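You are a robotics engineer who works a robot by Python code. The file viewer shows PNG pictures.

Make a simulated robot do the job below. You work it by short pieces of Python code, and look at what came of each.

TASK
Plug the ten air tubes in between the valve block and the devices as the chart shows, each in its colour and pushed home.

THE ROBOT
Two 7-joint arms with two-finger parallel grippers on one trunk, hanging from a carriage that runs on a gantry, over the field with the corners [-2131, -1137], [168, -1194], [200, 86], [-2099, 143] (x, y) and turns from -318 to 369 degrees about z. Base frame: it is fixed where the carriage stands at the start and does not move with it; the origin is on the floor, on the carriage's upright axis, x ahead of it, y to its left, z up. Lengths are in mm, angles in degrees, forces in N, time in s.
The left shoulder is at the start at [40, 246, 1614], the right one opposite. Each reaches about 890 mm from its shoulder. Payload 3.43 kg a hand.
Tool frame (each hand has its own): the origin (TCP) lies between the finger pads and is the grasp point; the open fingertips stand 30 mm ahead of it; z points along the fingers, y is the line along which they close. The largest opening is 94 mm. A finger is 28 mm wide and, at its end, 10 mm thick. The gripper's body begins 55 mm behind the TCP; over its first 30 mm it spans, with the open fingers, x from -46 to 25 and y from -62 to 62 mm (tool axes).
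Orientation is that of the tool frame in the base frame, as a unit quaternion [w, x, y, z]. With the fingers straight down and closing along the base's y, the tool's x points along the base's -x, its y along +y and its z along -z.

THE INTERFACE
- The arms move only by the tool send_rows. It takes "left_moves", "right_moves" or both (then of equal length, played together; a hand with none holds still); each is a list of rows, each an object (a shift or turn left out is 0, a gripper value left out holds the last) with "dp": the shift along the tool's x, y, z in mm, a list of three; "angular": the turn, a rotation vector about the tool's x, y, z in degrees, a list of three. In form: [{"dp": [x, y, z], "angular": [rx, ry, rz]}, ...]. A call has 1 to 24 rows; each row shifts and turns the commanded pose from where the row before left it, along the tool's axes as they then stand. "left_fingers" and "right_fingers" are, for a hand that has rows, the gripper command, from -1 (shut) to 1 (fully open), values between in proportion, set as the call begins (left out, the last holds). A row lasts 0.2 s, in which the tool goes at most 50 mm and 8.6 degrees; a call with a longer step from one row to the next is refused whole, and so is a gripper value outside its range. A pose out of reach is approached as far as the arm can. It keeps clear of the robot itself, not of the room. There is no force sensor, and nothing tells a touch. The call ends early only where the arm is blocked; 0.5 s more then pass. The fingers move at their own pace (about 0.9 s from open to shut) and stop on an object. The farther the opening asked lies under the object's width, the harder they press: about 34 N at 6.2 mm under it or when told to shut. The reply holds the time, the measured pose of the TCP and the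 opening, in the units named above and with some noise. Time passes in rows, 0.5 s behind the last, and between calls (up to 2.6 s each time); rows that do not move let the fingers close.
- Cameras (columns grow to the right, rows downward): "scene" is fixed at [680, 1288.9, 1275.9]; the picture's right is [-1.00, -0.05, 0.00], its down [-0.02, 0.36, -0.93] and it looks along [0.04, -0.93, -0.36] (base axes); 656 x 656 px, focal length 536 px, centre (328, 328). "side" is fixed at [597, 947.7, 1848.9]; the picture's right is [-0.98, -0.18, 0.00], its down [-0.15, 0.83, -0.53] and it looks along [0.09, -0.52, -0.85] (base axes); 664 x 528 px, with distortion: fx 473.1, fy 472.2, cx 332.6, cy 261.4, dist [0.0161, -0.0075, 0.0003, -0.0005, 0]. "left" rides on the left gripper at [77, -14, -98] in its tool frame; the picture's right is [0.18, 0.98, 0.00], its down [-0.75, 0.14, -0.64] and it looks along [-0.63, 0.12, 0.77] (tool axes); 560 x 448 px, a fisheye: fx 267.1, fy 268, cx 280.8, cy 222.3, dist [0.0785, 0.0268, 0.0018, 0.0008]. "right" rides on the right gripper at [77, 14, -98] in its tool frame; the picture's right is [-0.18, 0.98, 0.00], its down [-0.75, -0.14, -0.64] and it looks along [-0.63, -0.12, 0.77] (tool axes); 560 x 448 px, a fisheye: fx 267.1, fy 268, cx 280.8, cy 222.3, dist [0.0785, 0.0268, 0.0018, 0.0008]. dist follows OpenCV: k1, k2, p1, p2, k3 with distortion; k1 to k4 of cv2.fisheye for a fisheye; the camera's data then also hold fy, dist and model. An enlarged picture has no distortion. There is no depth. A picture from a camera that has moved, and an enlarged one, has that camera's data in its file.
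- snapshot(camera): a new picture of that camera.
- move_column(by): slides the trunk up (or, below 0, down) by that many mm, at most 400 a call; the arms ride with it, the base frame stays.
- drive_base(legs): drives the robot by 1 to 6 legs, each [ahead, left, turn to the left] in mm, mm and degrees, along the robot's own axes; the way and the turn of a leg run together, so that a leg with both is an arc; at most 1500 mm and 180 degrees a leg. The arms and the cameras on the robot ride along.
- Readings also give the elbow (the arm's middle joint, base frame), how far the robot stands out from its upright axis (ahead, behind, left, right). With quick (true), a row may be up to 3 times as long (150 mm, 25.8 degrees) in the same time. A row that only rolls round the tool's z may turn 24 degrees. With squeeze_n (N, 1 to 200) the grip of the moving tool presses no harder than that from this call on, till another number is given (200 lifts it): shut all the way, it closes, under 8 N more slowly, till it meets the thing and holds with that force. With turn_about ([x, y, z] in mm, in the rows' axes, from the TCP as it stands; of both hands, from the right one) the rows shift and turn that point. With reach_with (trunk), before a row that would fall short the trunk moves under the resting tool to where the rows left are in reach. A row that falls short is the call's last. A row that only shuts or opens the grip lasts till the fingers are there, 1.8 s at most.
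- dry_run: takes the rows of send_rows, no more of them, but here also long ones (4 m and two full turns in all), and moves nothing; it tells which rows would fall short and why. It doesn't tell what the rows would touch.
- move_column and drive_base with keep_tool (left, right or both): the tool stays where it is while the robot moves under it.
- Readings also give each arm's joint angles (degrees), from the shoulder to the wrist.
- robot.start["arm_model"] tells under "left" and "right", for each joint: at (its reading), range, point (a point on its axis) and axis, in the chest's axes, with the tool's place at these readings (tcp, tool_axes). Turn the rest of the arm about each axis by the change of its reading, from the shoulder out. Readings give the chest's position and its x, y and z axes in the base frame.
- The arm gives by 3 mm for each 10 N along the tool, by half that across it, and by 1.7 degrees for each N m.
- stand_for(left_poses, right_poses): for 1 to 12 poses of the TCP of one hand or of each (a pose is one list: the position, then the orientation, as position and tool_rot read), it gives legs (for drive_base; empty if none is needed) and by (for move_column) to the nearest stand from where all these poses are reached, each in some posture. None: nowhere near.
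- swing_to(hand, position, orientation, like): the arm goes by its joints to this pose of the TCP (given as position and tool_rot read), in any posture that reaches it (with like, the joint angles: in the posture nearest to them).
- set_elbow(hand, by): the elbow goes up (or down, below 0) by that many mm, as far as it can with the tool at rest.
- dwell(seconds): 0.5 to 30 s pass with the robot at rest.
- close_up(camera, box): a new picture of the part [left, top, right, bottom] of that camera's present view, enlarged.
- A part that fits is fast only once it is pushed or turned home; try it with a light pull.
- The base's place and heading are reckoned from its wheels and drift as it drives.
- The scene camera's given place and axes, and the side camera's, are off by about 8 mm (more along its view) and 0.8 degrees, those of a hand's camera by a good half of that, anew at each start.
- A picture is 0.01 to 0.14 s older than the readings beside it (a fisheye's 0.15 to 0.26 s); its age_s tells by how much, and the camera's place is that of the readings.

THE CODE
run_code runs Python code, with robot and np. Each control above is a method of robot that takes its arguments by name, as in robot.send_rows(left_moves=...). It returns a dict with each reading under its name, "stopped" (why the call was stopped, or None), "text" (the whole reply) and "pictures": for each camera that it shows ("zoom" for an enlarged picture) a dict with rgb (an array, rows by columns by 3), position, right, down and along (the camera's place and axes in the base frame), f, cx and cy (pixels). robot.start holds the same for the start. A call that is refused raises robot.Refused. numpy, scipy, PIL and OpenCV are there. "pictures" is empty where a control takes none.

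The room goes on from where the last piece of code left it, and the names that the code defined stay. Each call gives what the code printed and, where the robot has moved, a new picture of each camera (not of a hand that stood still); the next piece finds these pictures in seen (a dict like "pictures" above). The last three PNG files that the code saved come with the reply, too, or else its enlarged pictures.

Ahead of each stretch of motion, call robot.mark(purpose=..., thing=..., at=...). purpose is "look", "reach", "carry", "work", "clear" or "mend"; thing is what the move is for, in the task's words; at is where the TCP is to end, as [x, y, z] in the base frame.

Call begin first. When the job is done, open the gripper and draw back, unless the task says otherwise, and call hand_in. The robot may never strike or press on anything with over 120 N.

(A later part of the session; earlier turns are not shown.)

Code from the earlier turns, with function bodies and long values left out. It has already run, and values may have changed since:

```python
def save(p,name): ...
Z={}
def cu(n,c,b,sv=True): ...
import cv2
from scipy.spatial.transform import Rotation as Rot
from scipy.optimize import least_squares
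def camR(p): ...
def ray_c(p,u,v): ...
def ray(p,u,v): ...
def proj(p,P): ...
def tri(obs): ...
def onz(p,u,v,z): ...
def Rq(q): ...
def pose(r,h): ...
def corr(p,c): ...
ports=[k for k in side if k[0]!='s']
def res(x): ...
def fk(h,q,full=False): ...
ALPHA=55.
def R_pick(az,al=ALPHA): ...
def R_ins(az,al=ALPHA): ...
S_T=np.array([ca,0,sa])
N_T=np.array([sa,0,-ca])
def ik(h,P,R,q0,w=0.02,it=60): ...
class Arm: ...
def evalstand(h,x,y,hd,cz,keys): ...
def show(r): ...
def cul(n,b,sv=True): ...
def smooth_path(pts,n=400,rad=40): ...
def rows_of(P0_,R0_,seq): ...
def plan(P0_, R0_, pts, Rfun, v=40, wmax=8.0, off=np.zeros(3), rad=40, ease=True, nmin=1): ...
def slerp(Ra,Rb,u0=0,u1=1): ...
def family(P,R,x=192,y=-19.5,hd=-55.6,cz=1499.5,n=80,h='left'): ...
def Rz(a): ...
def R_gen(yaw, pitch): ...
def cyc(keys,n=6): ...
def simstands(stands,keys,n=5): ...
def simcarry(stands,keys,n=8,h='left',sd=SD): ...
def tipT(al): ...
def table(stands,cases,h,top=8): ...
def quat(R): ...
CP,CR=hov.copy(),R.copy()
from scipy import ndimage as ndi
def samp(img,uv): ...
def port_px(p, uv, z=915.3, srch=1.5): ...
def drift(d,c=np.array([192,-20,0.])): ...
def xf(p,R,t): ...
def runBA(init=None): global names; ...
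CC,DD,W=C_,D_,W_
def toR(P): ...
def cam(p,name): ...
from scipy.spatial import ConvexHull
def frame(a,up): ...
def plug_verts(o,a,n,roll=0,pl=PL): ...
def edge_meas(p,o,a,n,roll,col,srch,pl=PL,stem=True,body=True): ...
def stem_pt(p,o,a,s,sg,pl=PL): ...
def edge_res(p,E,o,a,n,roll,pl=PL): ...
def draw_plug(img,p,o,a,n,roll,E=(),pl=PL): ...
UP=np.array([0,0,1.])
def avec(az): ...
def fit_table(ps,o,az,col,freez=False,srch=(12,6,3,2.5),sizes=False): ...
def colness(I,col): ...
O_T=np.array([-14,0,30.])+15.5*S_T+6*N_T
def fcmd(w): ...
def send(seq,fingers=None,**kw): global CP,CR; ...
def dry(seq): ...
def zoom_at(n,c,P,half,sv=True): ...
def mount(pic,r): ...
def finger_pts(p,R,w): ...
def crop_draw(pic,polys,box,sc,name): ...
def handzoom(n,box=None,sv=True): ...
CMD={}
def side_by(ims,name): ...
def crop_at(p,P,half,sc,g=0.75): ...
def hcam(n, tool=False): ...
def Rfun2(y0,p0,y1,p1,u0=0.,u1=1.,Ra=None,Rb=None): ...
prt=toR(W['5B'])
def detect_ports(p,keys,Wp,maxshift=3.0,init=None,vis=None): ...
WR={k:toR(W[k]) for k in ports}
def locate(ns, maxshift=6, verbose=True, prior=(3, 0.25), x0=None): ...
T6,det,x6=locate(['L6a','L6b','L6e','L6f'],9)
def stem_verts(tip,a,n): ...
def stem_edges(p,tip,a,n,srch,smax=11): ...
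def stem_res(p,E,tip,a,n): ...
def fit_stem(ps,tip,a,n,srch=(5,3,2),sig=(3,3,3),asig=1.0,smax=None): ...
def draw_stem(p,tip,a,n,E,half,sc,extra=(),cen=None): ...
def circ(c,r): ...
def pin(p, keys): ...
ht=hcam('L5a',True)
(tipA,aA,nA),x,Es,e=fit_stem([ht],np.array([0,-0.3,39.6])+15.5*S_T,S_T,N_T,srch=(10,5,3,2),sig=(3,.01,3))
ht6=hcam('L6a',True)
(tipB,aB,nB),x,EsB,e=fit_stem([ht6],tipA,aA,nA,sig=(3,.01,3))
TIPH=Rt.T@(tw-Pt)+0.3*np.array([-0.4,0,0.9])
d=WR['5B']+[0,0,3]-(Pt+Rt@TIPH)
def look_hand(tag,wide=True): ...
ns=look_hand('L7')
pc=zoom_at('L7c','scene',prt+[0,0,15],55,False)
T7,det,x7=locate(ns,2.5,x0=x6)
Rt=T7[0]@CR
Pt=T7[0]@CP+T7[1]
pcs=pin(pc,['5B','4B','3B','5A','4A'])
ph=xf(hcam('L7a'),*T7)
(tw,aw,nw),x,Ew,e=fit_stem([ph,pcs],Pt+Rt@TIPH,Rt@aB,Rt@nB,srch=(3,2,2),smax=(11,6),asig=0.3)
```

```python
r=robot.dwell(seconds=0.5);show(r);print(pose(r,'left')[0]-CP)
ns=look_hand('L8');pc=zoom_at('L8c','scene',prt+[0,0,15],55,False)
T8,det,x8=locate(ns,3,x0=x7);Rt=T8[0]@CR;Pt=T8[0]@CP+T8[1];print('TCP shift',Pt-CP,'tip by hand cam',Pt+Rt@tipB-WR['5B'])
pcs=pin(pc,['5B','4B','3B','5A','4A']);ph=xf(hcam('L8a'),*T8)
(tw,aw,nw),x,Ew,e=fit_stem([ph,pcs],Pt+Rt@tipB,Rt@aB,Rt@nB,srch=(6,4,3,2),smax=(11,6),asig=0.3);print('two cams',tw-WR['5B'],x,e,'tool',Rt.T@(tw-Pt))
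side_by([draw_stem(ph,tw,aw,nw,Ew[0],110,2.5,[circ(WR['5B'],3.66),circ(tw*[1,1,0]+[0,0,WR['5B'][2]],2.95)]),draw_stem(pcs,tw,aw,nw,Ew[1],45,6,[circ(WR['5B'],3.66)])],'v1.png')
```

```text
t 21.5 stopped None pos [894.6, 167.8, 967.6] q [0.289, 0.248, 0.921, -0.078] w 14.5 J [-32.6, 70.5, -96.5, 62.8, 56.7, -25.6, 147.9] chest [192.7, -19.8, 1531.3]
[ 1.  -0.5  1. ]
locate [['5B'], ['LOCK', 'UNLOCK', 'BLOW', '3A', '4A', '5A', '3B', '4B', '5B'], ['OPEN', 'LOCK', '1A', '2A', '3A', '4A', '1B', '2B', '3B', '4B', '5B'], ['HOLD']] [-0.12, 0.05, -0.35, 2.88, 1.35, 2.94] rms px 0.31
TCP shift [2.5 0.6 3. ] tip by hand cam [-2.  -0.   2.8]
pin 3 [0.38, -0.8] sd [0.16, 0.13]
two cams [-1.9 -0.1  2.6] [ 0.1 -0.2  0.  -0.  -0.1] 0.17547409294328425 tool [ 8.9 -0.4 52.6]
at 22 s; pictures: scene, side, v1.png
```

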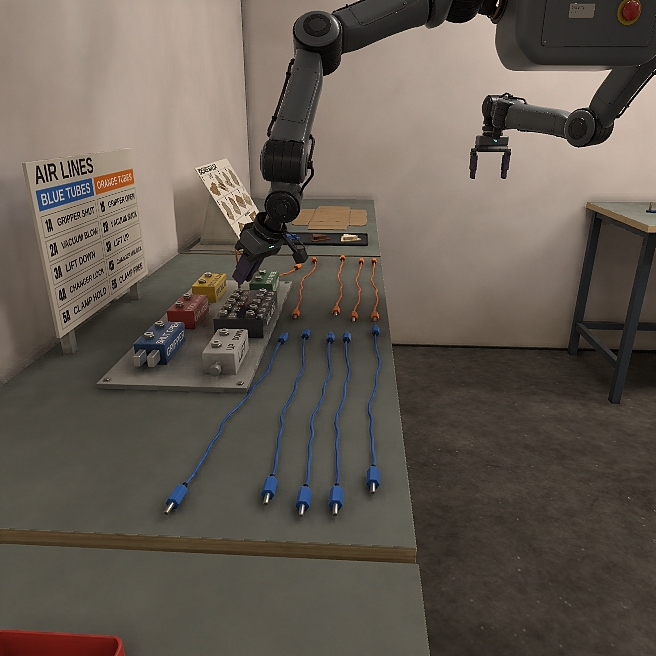

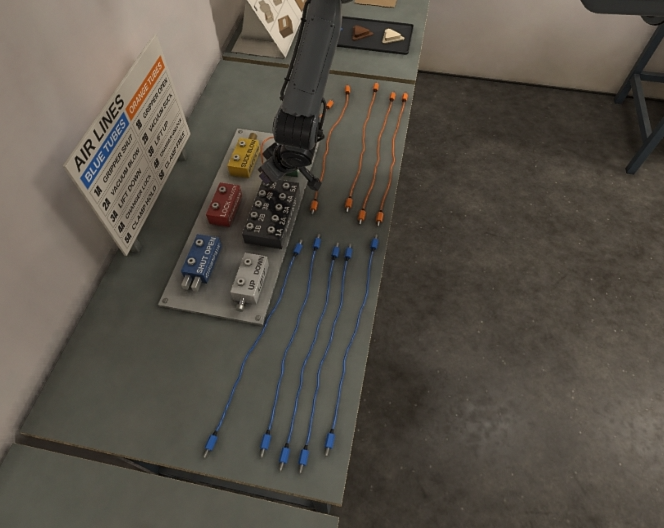

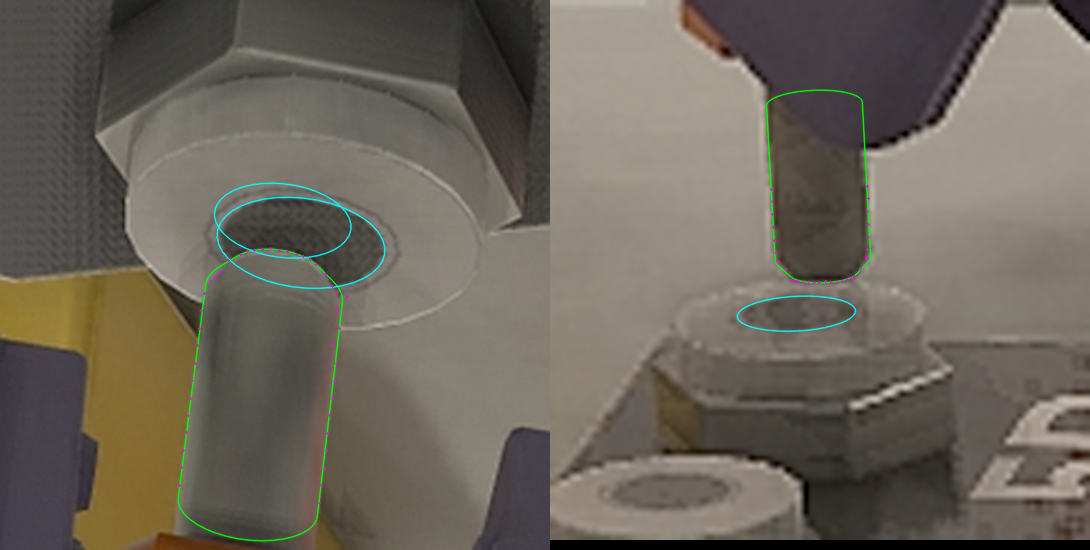

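```python
robot.mark(purpose='work',thing='push the orange plug home in 5B',at=(CP+[1.8,0,-20]).tolist())
P1=CP+[1.8,0.05,0]
seq=[(P1+[0,0,z],CR) for z in(-0.3,-1.5,-4,-8,-12,-16,-19.5)];seq+=[seq[-1]]*2
r=send(seq)
def check_in(tag,k,x0,tipT,a,n,show_scene=True):
    ns=look_hand(tag);pc=zoom_at(tag+'c','scene',WR[k]+[0,0,15],55,False)
    T,det,x=locate(ns,4,x0=x0);Rt=T[0]@CR;Pt=T[0]@CP+T[1];print('TCP shift',Pt-CP,'tip if no slip',Pt+Rt@tipT-WR[k])
    side_by([Z[tag+'a']['rgb'],crop_at(pc,WR[k]+[0,0,10],70,4)],'v1.png');return T,x
T9,x9=check_in('L9','5B',x8,tipB,aB,nB)
```

```text
t 23.4 stopped None pos [896.2, 168.2, 950.1] q [0.291, 0.251, 0.92, -0.081] w 14.5 J [-32.4, 67.2, -95.4, 57.8, 55.1, -24.5, 149.1] chest [192.9, -19.7, 1531.4]
   err [ 0.8 -0.1  3. ] [-0.22, -0.05, -0.57]
locate [[], ['LOCK', 'UNLOCK', '3A', '4A', '5A', '3B', '4B'], ['SHUT', 'OPEN', 'LOCK', '2A', '3A', '4A', '1B', '2B', '3B'], ['HOLD', '5A']] [-0.37, -0.15, -0.46, 2.73, 2.23, 5.01] rms px 0.38
TCP shift [2.4 1.1 5.6] tip if no slip [ -0.2   0.3 -14. ]
at 23 s; pictures: scene, left, side, v1.png
```

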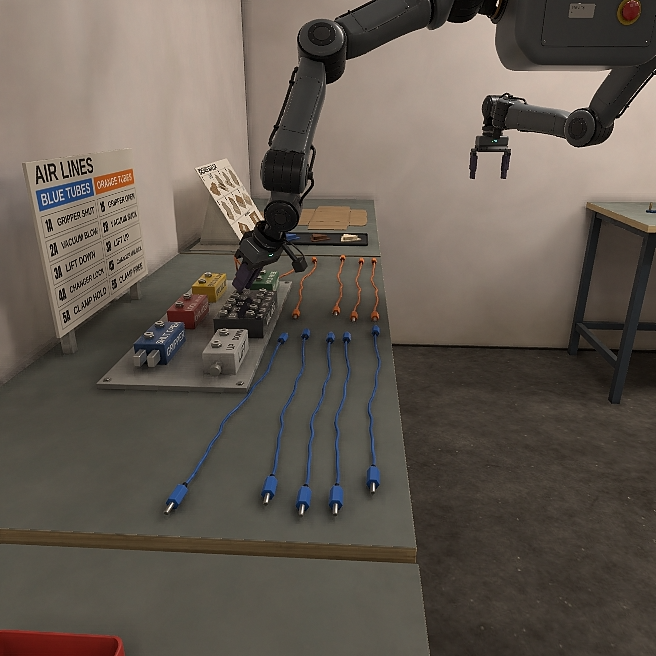

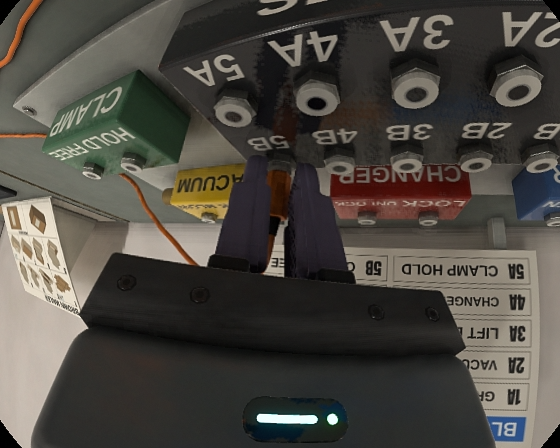

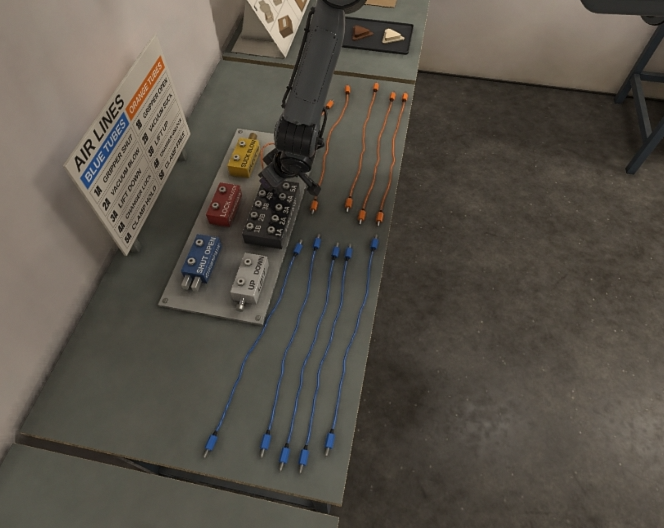

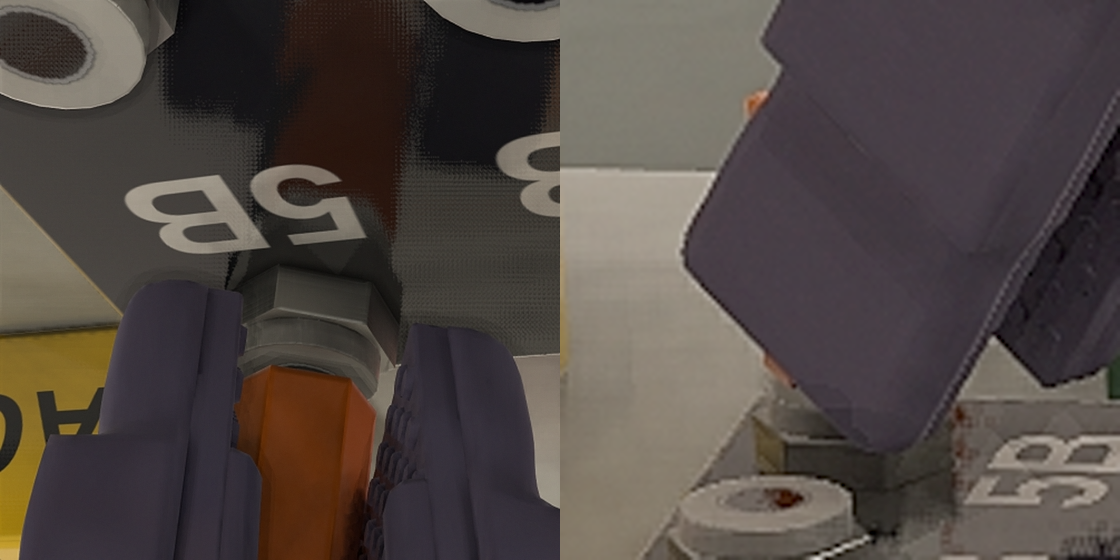

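```python
seq=[(CP+[0,0,z],CR) for z in(-2,-4)];seq+=[seq[-1]]*2
r=send(seq)
T10,x10=check_in('L10','5B',x9+[0,0,0,0,0,2],tipB,aB,nB)
```

```text
t 24.3 stopped None pos [896.3, 168.3, 949.1] q [0.292, 0.25, 0.919, -0.082] w 14.5 J [-32.4, 66.8, -95.3, 57.2, 55.1, -24.5, 149.1] chest [193.0, -19.7, 1531.4]
   err [ 0.9 -0.   6. ] [-0.4, -0.15, -0.52]
locate [[], ['LOCK', 'UNLOCK', 'BLOW', '3A', '4A', '5A', '3B', '4B'], ['LOCK', 'UNLOCK', '2A', '3A', '4A', '1B', '2B', '3B', '4B'], ['BLOW', 'HOLD', '5A']] [-0.52, -0.32, -0.51, 2.65, 2.53, 6.15] rms px 0.33
TCP shift [2.4 1.2 7.2] tip if no slip [ -0.1   0.3 -16.3]
at 24 s; pictures: scene, side, v1.png
```

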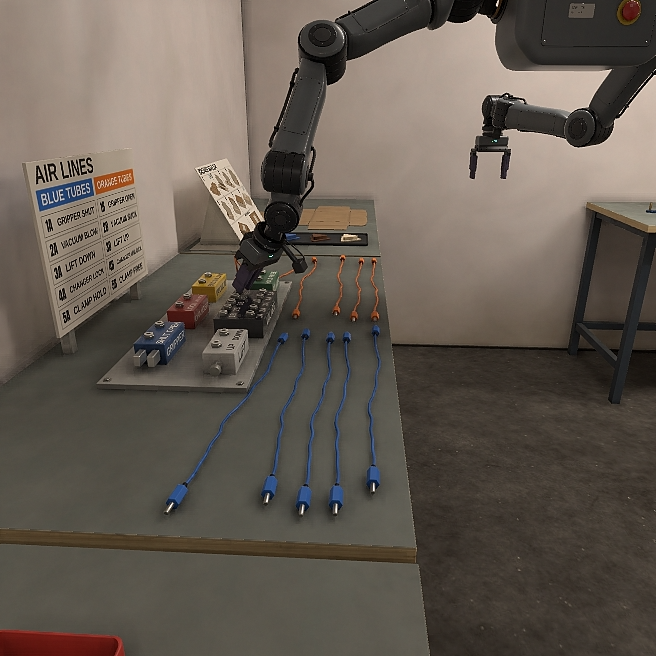

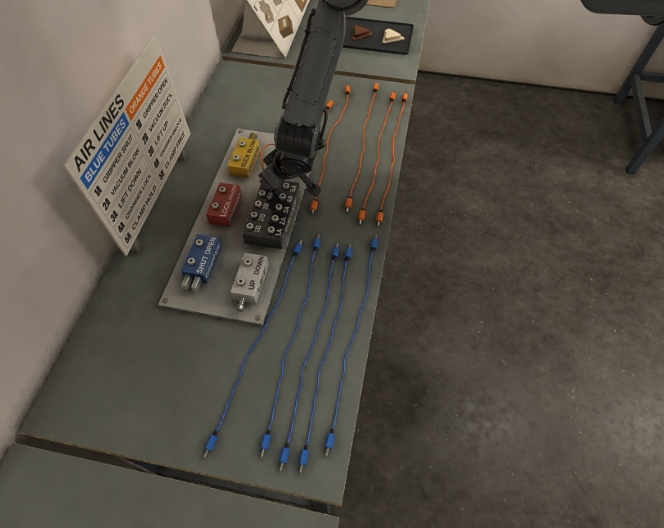

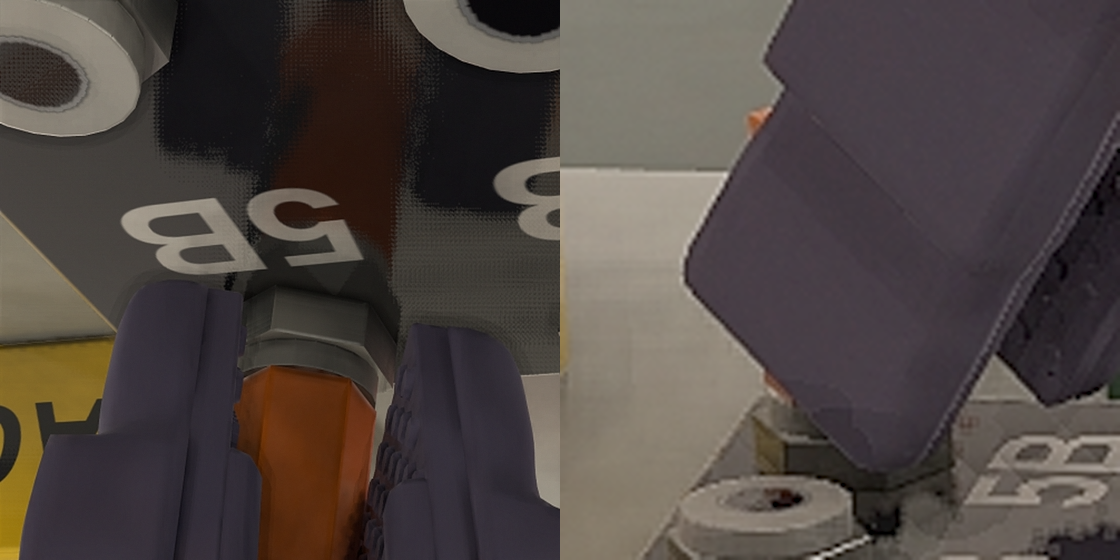

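```python
seq=[(CP+[0,0,-2],CR)]*3
r=send(seq)
T11,x11=check_in('L11','5B',x10+[0,0,0,0,0,1.5],tipB,aB,nB);A11=Z['L11a']['rgb']
seq=[(CP+[0,0,z],CR) for z in(4,8,8,8)]
r=send(seq)
T12,x12=check_in('L12','5B',x8+[0,0,0,0,0,-1.5],tipB,aB,nB)
side_by([A11,Z['L12a']['rgb']],'v2.png')
```

```text
t 25.0 stopped None pos [896.3, 168.4, 949.0] q [0.294, 0.249, 0.919, -0.082] w 14.5 J [-32.5, 66.6, -95.2, 57.0, 55.3, -24.7, 149.0] chest [193.1, -19.7, 1531.4]
   err [0.9 0.1 7.9] [-0.49, -0.35, -0.4]
locate [[], ['LOCK', 'UNLOCK', '3A', '4A', '5A', '3B', '4B'], ['LOCK', 'UNLOCK', '2A', '3A', '4A', '1B', '2B', '3B', '4B'], ['HOLD', '5A']] [-0.61, -0.44, -0.6, 2.59, 2.86, 7.73] rms px 0.28
TCP shift [2.3 1.3 9.1] tip if no slip [ -0.1   0.3 -16.3]
t 25.9 stopped None pos [896.5, 167.8, 949.4] q [0.289, 0.248, 0.921, -0.077] w 14.5 J [-32.2, 67.6, -95.0, 58.3, 54.2, -24.3, 149.0] chest [192.8, -19.6, 1531.1]
   err [ 1.1 -0.5  0.3] [0.17, 0.11, -0.11]
locate [[], ['LOCK', 'UNLOCK', '3A', '4A', '5A', '3B', '4B'], ['SHUT', 'OPEN', 'LOCK', 'UNLOCK', '2A', '3A', '4A', '1B', '2B', '3B'], ['BLOW', 'HOLD', '5A']] [0.03, -0.03, -0.23, 2.73, 1.18, 1.44] rms px 0.34
TCP shift [2.5 0.8 1.5] tip if no slip [ -0.1   0.3 -16.2]
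at 26 s; pictures: scene, side, v1.png, v2.png
```

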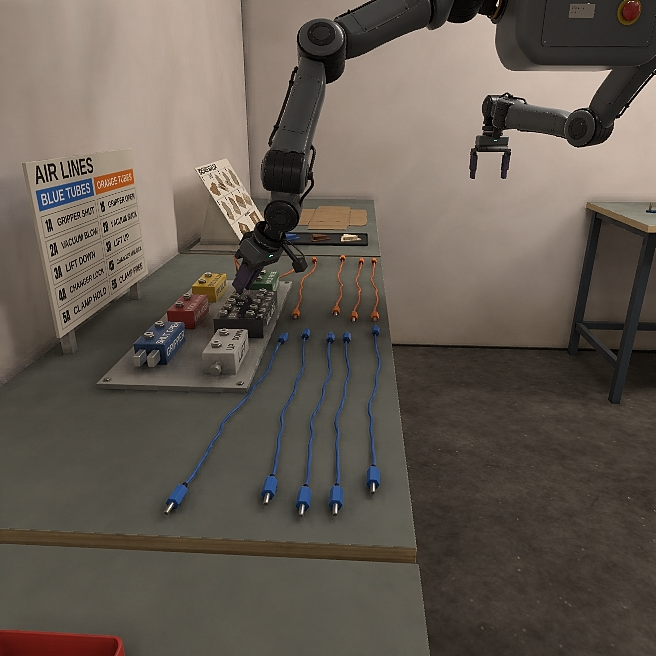

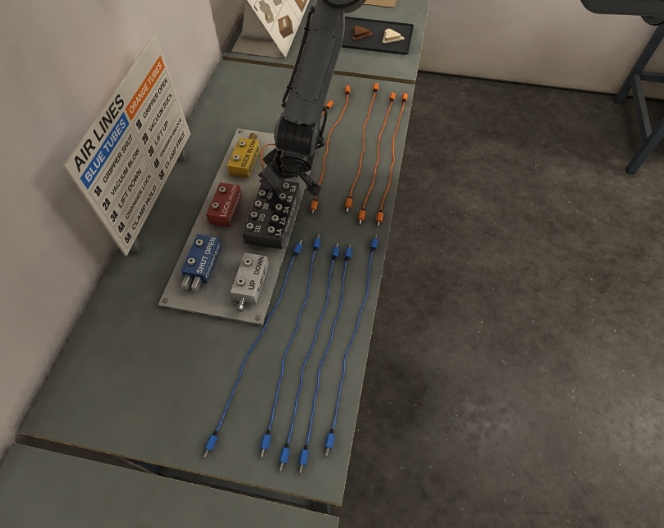

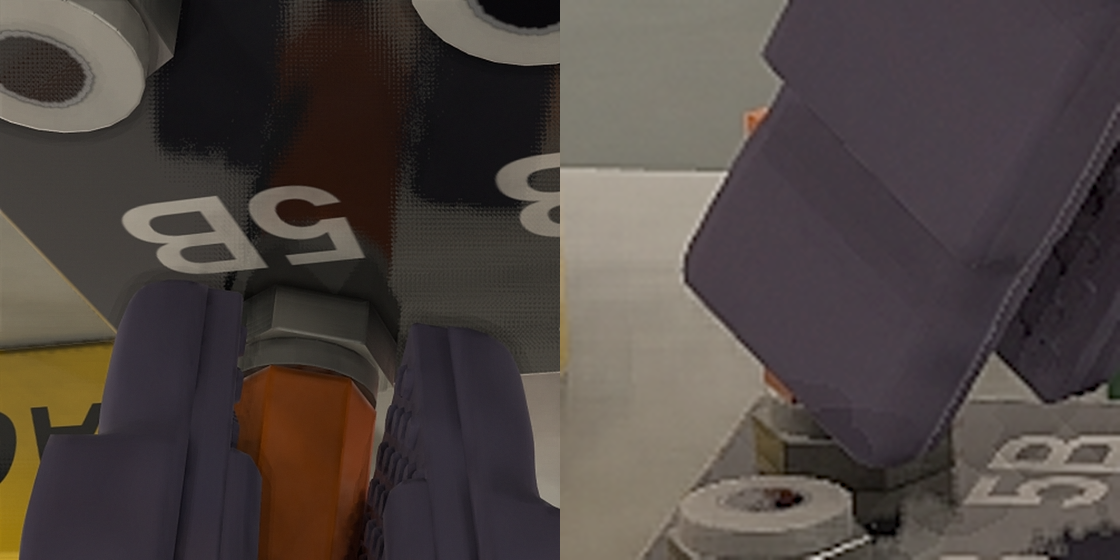

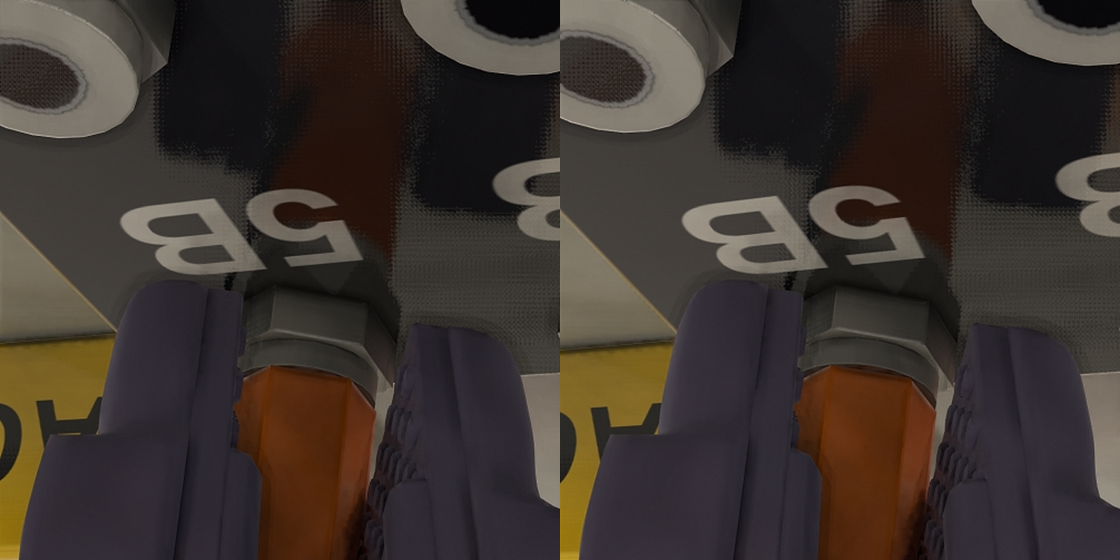

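```python
ZP=867.4
def fixed_plug(o,az,col,tag,cams_=('scene','side'),srch=(10,5,3,2.5),vis=True):
    ps=[zoom_at(tag+c,c,o,55,False) for c in cams_]
    x,Es,e=fit_table(ps,[o[0],o[1],ZP],az,col,freez=len(ps)>1,srch=srch);print('plug',np.round(x[:4],2).tolist(),round(e,2),[len(E) for E in Es])
    ims=[]
    for p,E in zip(ps,Es):
        q=dict(p);q['rgb']=p['rgb'].copy();draw_plug(q['rgb'],p,x[:3],avec(x[3]),UP,0);ims.append(crop_at(q,x[:3]-10*avec(x[3]),70,2.5))
    return x[:3],x[3],ims
o,az,ims=fixed_plug([789,187.4,ZP],90,'o','P2');side_by(ims,'v1.png')
OFFP=np.array([-1.7,0.0,-1.1])
def yawpitch(R):
    x,z=R[:,0],R[:,2];y=R[:,1];h=np.cross(UP,y);h/=np.linalg.norm(h)
    yaw=np.degrees(np.arctan2(h[1],h[0]));Rt=R_gen(yaw,0)
    if Rt[:,1]@y<0: yaw+=180
    h=avec(yaw);return yaw%360,np.degrees(np.arctan2(z@h,-z[2]))
def to_pick(o,az,stop=0.,zpass=965,back=35,via=(),yaw0=None):
    y0,p0=yawpitch(CR);y0=y0 if yaw0 is None else yaw0;O0=CP+CR@O_T;Ob=O0-CR[:,2]*back
    pts=[Ob]+list(via)+[np.array([o[0],o[1],max(zpass,o[2]+60)]),o+[0,0,stop]]
    L=np.linalg.norm(np.diff([O0]+pts,axis=0),axis=1);T=L.sum()
    return plan(CP,CR,pts,Rfun2(y0,p0,az,ALPHA,0.7*back/T,1-max(5,35-stop)/T,Ra=CR),off=O_T,v=38,rad=50)
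def slow_end(seq,d=6):
    # make the last few mm a row of their own
    P,R=seq[-1];v=seq[-2][0]-P;n=np.linalg.norm(v)
    return seq[:-1]+[(P+v/n*d,R),(P,R)] if n>2*d else seq
seq=slow_end(to_pick(o+OFFP,az));print(np.array([p+R@O_T for p,R in seq]))
if dry(seq) and abs(o[0]-789)<3:
    robot.mark(purpose='clear',thing='orange plug in 5B',at=(CP-CR[:,2]*35).tolist())
    r=send([(CP,CR)],fcmd(25))
    robot.mark(purpose='reach',thing='second orange tube, valve end',at=seq[-1][0].tolist())
    r=send(seq+[seq[-1]])
    handzoom('G2a')
```

```text
plug [788.34, 188.64, 867.71, 90.58] 0.24 [35, 41]
[[905.6 162.4 932.4]
 [894.7 166.3 941.1]
 [883.5 169.2 945.8]
 [871.9 171.8 949.3]
 [860.  174.3 952.1]
 [848.  176.7 954.3]
 [836.  179.  956.4]
 [823.8 181.4 957.7]
 [811.7 183.8 956.7]
 [800.5 185.9 951.9]
 [792.4 187.5 942.7]
 [788.1 188.4 931.1]
 [786.8 188.6 918.8]
 [786.6 188.6 906.4]
 [786.6 188.6 885.5]
 [786.6 188.6 872.6]
 [786.6 188.6 866.6]]
17 every row is in reach
t 26.7 stopped None pos [896.9, 166.2, 949.4] q [0.291, 0.246, 0.921, -0.078] w 24.3 J [-32.3, 67.7, -95.0, 58.5, 54.4, -24.4, 149.1] chest [192.7, -19.8, 1531.4]
   err [ 1.5 -2.1  0.3] [-0.06, -0.05, 0.08]
t 30.6 stopped None pos [786.5, 156.3, 889.0] q [-0.328, 0.624, 0.631, 0.324] w 24.3 J [7.0, 54.7, -91.0, 43.8, -61.0, 2.2, 78.2] chest [191.3, -19.5, 1533.8]
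   err [-0.5 -0.3 -0.3] [-0.09, 0.03, 0.07]
at 31 s; pictures: scene, left, side, v1.png, G2a.png
```

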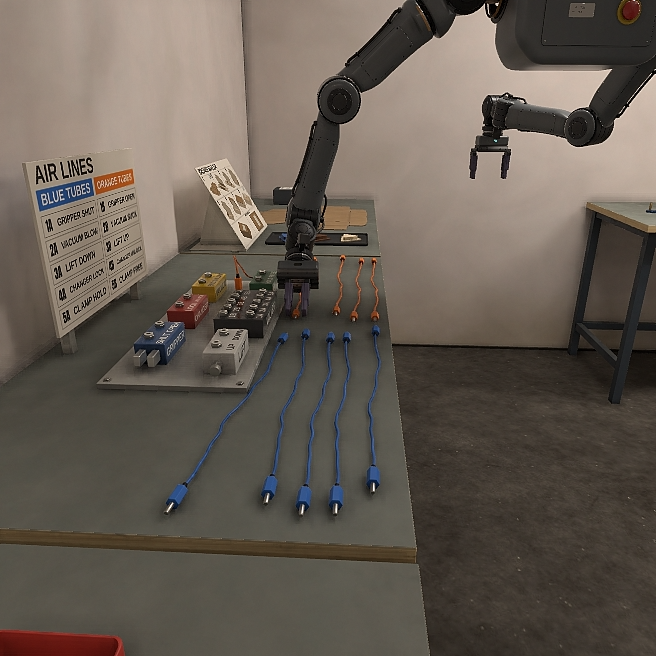

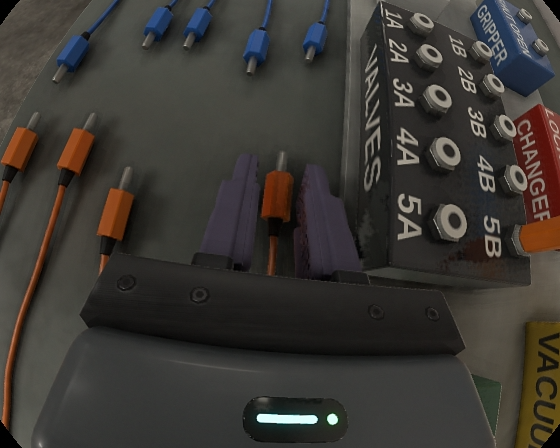

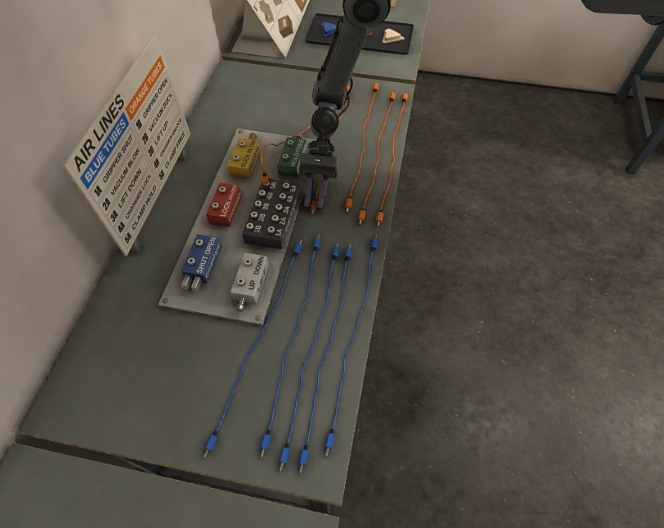

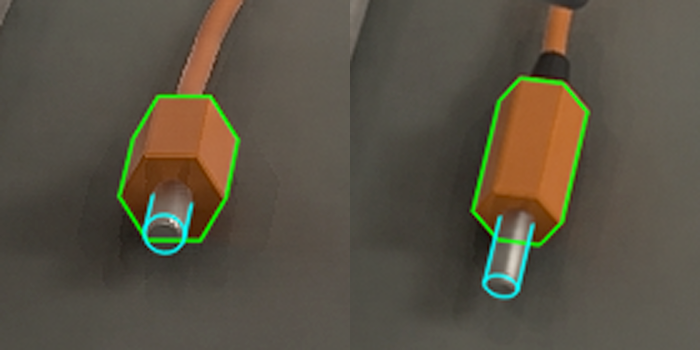

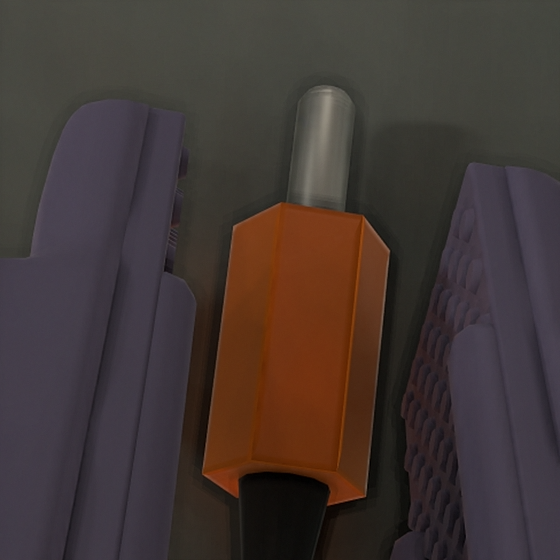

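```python
def pre_grasp_fit(n,col):
    P,R=CMD[n];az=yawpitch(R)[0]
    xa,Es,e=fit_table([hcam(n)],P+R@O_T,az,col,freez=True,srch=(25,12,6,3,2.5));ot=R.T@(xa[:3]-P);d=ot-O_T
    print('before grip: s,n,y',np.round([d@S_T,d@N_T,d[1]],2).tolist(),'yaw',round((xa[3]-az+180)%360-180,2),'e',round(e,2),len(Es[0]));return ot
def inhand(n,tip0,a=S_T,nn=N_T,srch=(12,6,3,2)):
    ht=hcam(n,True);(tip,a,nn),x,Es,e=fit_stem([ht],tip0,a,nn,srch=srch,sig=(3,.01,3),asig=0.7);print('stem in hand',np.round(tip,2).tolist(),np.round(x,2).tolist(),round(e,2),len(Es[0]))
    return tip,a,nn,draw_stem(ht,tip,a,nn,Es[0],110,2)
pre_grasp_fit('L4a','o')
def grasp(tag,col):
    global GR
    ot=pre_grasp_fit(tag+'a',col)
    r=send([(CP,CR)],-1);handzoom(tag+'b',sv=False)
    t0=ot+15.5*S_T;t0[1]=-0.4
    tip,a,nn,im=inhand(tag+'b',t0);GR=dict(tip=tip,a=a,n=nn,col=col,w=r['left_width']);return im
SH=np.array([3.2,0.6,3.0])
def carry_seq(k,yaw,hover=5,via=None,zlift=75,v=35,u0=0.06,u1=0.88,yaw0=None,appr=None):
    y0,p0=yawpitch(CR);y0=y0 if yaw0 is None else yaw0;off=GR['tip']-15.5*GR['a'];O0=CP+CR@off;Oh=WR[k]-SH+[0,0,15.5+hover]
    d=(Oh-O0)*[1,1,0];d/=np.linalg.norm(d)
    pts=[O0+d*8+[0,0,zlift]]+(list(via) if via is not None else [])+[Oh+(-d*8 if appr is None else np.array(appr))+[0,0,40],Oh]
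    seq=plan(CP,CR,pts,Rfun2(y0,p0,yaw,ALPHA-90,u0,u1,Ra=CR),off=off,v=v,rad=45)
    return slow_end(seq,4)
XL=x8.copy()
def aim(tag,k,scene=True,ms=6,x0=None):
    global XL,AIM
    ns=look_hand(tag);tip,a,nn,im=inhand(tag+'a',GR['tip'],GR['a'],GR['n'],srch=(4,3,2))
    T,det,x=locate(ns,ms,x0=XL if x0 is None else x0);Rt=T[0]@CR;Pt=T[0]@CP+T[1];ph=xf(hcam(tag+'a'),*T)
    tw=Pt+Rt@GR['tip'];print('TCP shift',Pt-CP,'axis',np.round(Rt@GR['a'],3).tolist())
    loc=np.zeros(3)
    if k in det[0]:
        loc=onz(ph,*det[0][k],WR[k][2])-WR[k];print('port local',np.round(loc,2).tolist())
    e=tw-WR[k]-loc*0.7;print('tip - port',np.round(e,2).tolist())
    ims=[draw_stem(ph,tw,Rt@a,Rt@nn,[],130,2,[circ(WR[k],3.66),circ(tw*[1,1,0]+[0,0,WR[k][2]],2.95)])]
    if scene:
        pc=zoom_at(tag+'c','scene',WR[k]+[0,0,15],55,False);pcs=pin(pc,sorted(ports,key=lambda j:np.linalg.norm(WR[j]-WR[k]))[:6])
        ims.append(draw_stem(pcs,tw,Rt@a,Rt@nn,[],52,5,[circ(WR[k],3.66)]))
    side_by(ims,'v1.png');AIM=dict(e=e,k=k,x=x,slip=tip-GR['tip']);XL=x.copy();return e
def push(tag,e=None,over=5.5,pull=1.2):
    k=AIM['k'];e=AIM['e'] if e is None else e;P1=CP-[e[0],e[1],0];h=e[2]
    robot.mark(purpose='work',thing='push the plug home in '+k,at=(P1-[0,0,h+16.3]).tolist())
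    zs=[max(h-2.5,0)*0.7,h-1.0,h+2,h+7,h+12,h+16,h+19,h+16.3+over,h+16.3+over]
    r=send([(P1-[0,0,z],CR) for z in zs]+[(P1-[0,0,h+16.3-pull],CR)]*3)
    ns=look_hand(tag);T,det,x=locate(ns,4,x0=AIM['x']-[0,0,0,0,0,pull]);Rt=T[0]@CR;Pt=T[0]@CP+T[1];d=Pt+Rt@GR['tip']-WR[k]
    print('TCP shift',Pt-CP,'SEATED tip',np.round(d,2).tolist());save(Z[tag+'a'],'v2.png');return d
im=grasp('G2','o');side_by([im],'v3.png')
seq=carry_seq('4B',150)
if 13<GR['w']<16 and dry(seq):
    robot.mark(purpose='carry',thing='orange tube to valve port 4B',at=seq[-1][0].tolist())
    r=send(seq+[seq[-1]]*2);aim('A2','4B')
```

```text
before grip: s,n,y [0.43, -0.23, -0.57] yaw 0.16 e 0.24 121
before grip: s,n,y [-0.4, 0.4, 0.59] yaw 0.08 e 0.24 123
t 31.4 stopped None pos [786.5, 156.4, 889.1] q [-0.328, 0.624, 0.631, 0.324] w 14.6 J [7.0, 54.7, -91.0, 43.8, -61.0, 2.1, 78.2] chest [191.3, -19.5, 1533.8]
   err [-0.5 -0.2 -0.2] [-0.09, 0.03, 0.07]
stem in hand [8.66, -0.88, 51.19] [-0.24, 0.0, -0.48, -0.32, -0.29] 0.47 43
17 every row is in reach
t 35.3 stopped None pos [897.0, 204.1, 968.5] q [0.289, 0.248, 0.922, -0.074] w 14.6 J [-41.1, 65.9, -88.7, 55.5, 57.5, -22.3, 148.9] chest [191.3, -19.5, 1533.8]
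   err [ 0.5 -0.1  0.9] [0.49, 0.06, 0.01]
stem in hand [8.79, -0.54, 51.38] [0.23, 0.0, 0.34, 0.06, 0.3] 0.17 43
locate [['4B'], ['LOCK', '2A', '3A', '4A', '5A', '2B', '3B', '4B'], ['SHUT', 'OPEN', 'LOCK', '1A', '2A', '3A', '1B', '2B', '3B', '4B'], ['BLOW', 'HOLD', 'FREE', '5A']] [0.17, -0.04, -0.07, 1.28, 0.85, 2.3] rms px 0.35
TCP shift [1.2 0.8 2.2] axis [0.003, -0.004, -1.0]
port local [0.03, 0.14, 0.0]
tip - port [-1.93, 0.12, 4.22]
pin 4 [0.47, -0.66] sd [0.29, 0.14]
at 35 s; pictures: scene, left, side, v3.png, v1.png
```

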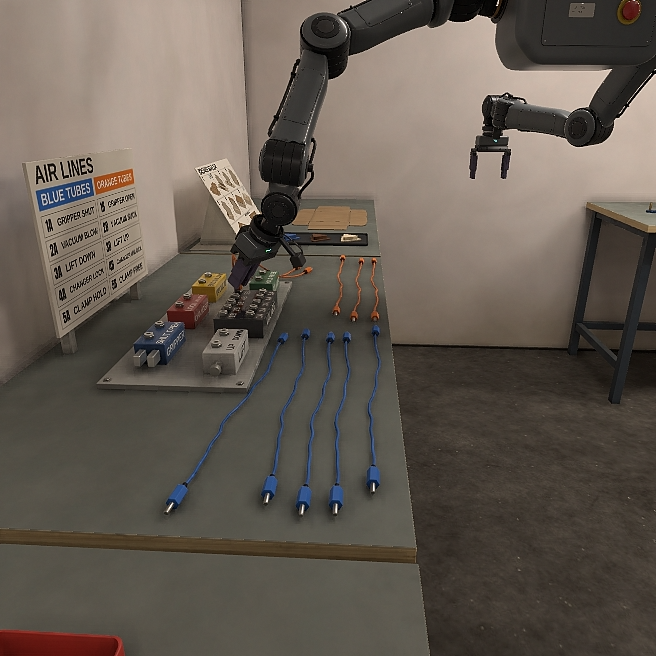

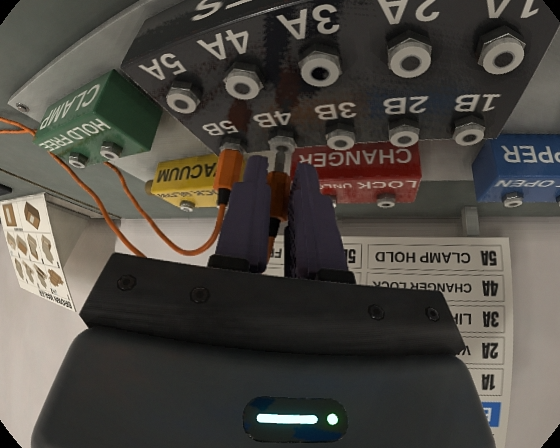

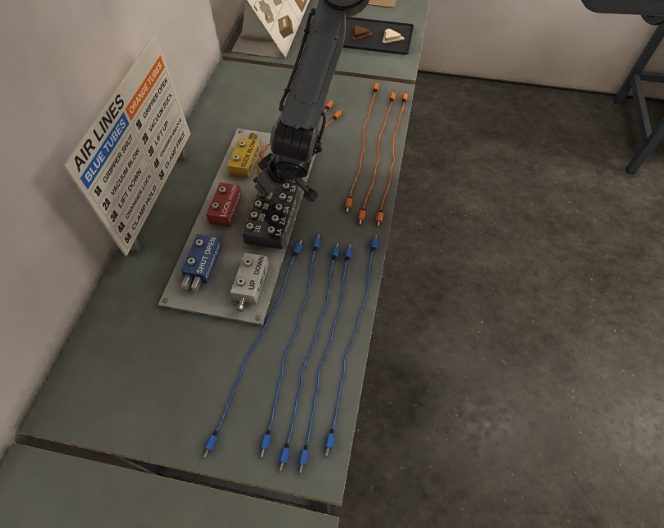

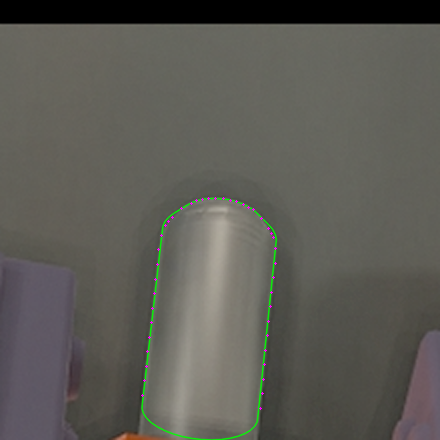

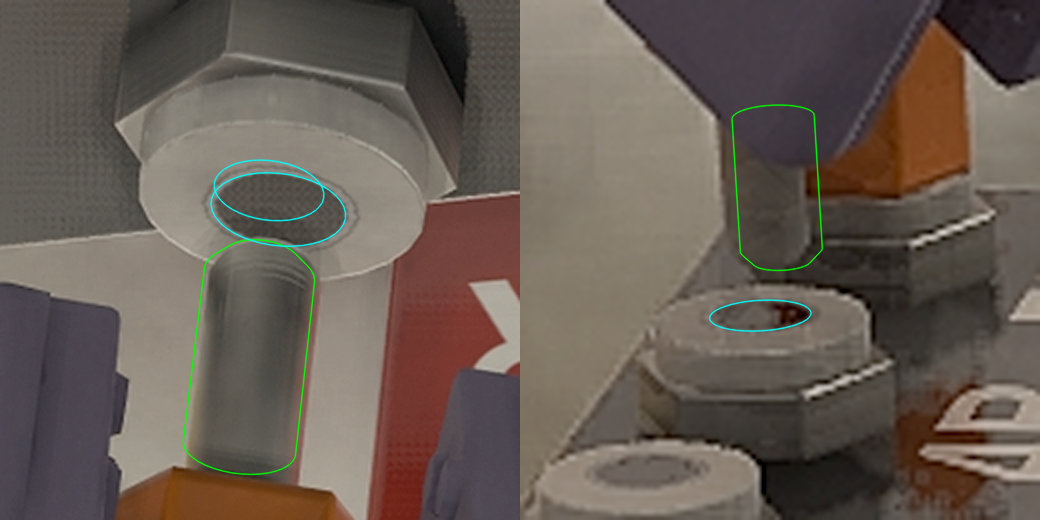

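```python
def aim(tag,k,scene=True,ms=6,x0=None,reuse=False):
    global XL,AIM
    ns=[tag+s for s in 'abef'] if reuse else look_hand(tag)
    tip,a,nn,im=inhand(tag+'a',GR['tip'],GR['a'],GR['n'],srch=(5,3,2));slip=tip-GR['tip']
    if np.linalg.norm(slip)<1.0: GR.update(tip=tip)
    else: print('!!! slip?',slip)
    a,nn=GR['a'],GR['n']
    T,det,x=locate(ns,ms,x0=XL if x0 is None else x0);Rt=T[0]@CR;Pt=T[0]@CP+T[1];ph=xf(hcam(tag+'a'),*T)
    tw=Pt+Rt@GR['tip'];print('TCP shift',Pt-CP,'axis',np.round(Rt@a,3).tolist())
    loc=np.zeros(3)
    if k in det[0]:
        loc=onz(ph,*det[0][k],WR[k][2])-WR[k];print('port local',np.round(loc,2).tolist())
    e=tw-WR[k]-loc*0.7;print('tip - port (hand)',np.round(e,2).tolist())
    ims=[draw_stem(ph,tw,Rt@a,Rt@nn,[],130,2,[circ(WR[k],3.66),circ(tw*[1,1,0]+[0,0,WR[k][2]],2.95)])];e2=None
    if scene:
        pc=cam(Z[tag+'c'],'scene') if reuse else zoom_at(tag+'c','scene',WR[k]+[0,0,15],55,False)
        pcs=pin(pc,sorted(ports,key=lambda j:np.linalg.norm(WR[j]-WR[k]))[:6])
        ry=(tw-ph['position']);ry/=np.linalg.norm(ry);dd=0.
        for s in(4,3,2):
            E=stem_edges(pcs,tw+dd*ry,Rt@a,Rt@nn,s,6)
            if len(E)<8: break
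            so=least_squares(lambda y:stem_res(pcs,E,tw+y[0]*ry,Rt@a,Rt@nn),[dd],loss='cauchy',f_scale=s/4);dd=so.x[0]
        else:
            e2=e+dd*ry;print('scene: depth',round(dd,2),'res',round(float(np.median(np.abs(so.fun))),2),len(E),'tip - port (both)',np.round(e2,2).tolist())
        ims.append(draw_stem(pcs,tw+dd*ry,Rt@a,Rt@nn,E,52,5,[circ(WR[k],3.66)]))
    side_by(ims,'v1.png');AIM=dict(e=e,e2=e2,k=k,x=x,slip=slip);XL=x.copy();return e
aim('A2','4B',reuse=True)
for n in ['L5a','G2b']:
    P,R=CMD[n];az=yawpitch(R)[0];p=hcam(n);x=np.r_[P+R@O_T,az]
    pre_grasp_fit(n,'o')
```

```text
stem in hand [8.79, -0.55, 51.38] [0.23, 0.0, 0.33, 0.07, 0.25] 0.22 43
locate [['4B'], ['LOCK', '2A', '3A', '4A', '5A', '2B', '3B', '4B'], ['SHUT', 'OPEN', 'LOCK', '1A', '2A', '3A', '1B', '2B', '3B', '4B'], ['BLOW', 'HOLD', 'FREE', '5A']] [0.17, -0.04, -0.07, 1.28, 0.85, 2.3] rms px 0.35
TCP shift [1.2 0.8 2.2] axis [0.003, -0.004, -1.0]
port local [0.03, 0.14, 0.0]
tip - port (hand) [-1.76, 0.41, 3.99]
pin 4 [0.47, -0.66] sd [0.29, 0.14]
scene: depth 1.05 res 1.26 28 tip - port (both) [-0.93, 0.02, 3.46]
before grip: s,n,y [0.11, 0.06, -0.53] yaw -0.55 e 0.29 78
before grip: s,n,y [-1.09, 0.91, -0.88] yaw -0.09 e 0.44 75
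at 35 s; pictures: v1.png
```

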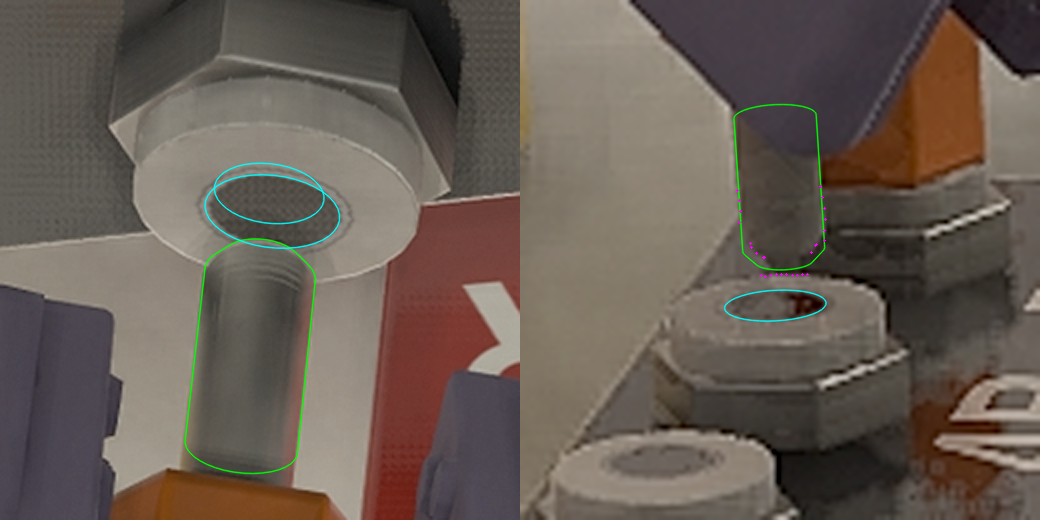

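```python
GR['tip']=GR['tip']+0.9*np.array([-0.41,0.08,0.91])
d=push('S2',np.array([-1.05,0.1,3.5]))
o,az,ims=fixed_plug([699.2,163.4,ZP],88.7,'o','P3');side_by(ims,'v1.png')
```

```text
t 37.8 stopped None pos [895.9, 204.9, 947.4] q [0.288, 0.248, 0.922, -0.077] w 14.6 J [-37.8, 61.9, -91.6, 48.6, 55.5, -21.4, 152.2] chest [192.1, -19.3, 1535.3]
   err [-1.7  0.8 -1.6] [0.2, 0.25, -0.09]
locate [[], ['LOCK', '2A', '3A', '4A', '5A', '2B', '3B'], ['OPEN', 'LOCK', '1A', '2A', '3A', '1B', '2B', '3B'], ['4A', '5A']] [0.02, 0.21, -0.18, 2.17, 1.23, 1.16] rms px 0.21
TCP shift [1.9 0.9 0.7] SEATED tip [0.42, -0.0, -16.62]
plug [699.23, 164.01, 867.49, 88.5] 0.2 [35, 41]
at 38 s; pictures: scene, left, side, v2.png, v1.png
```

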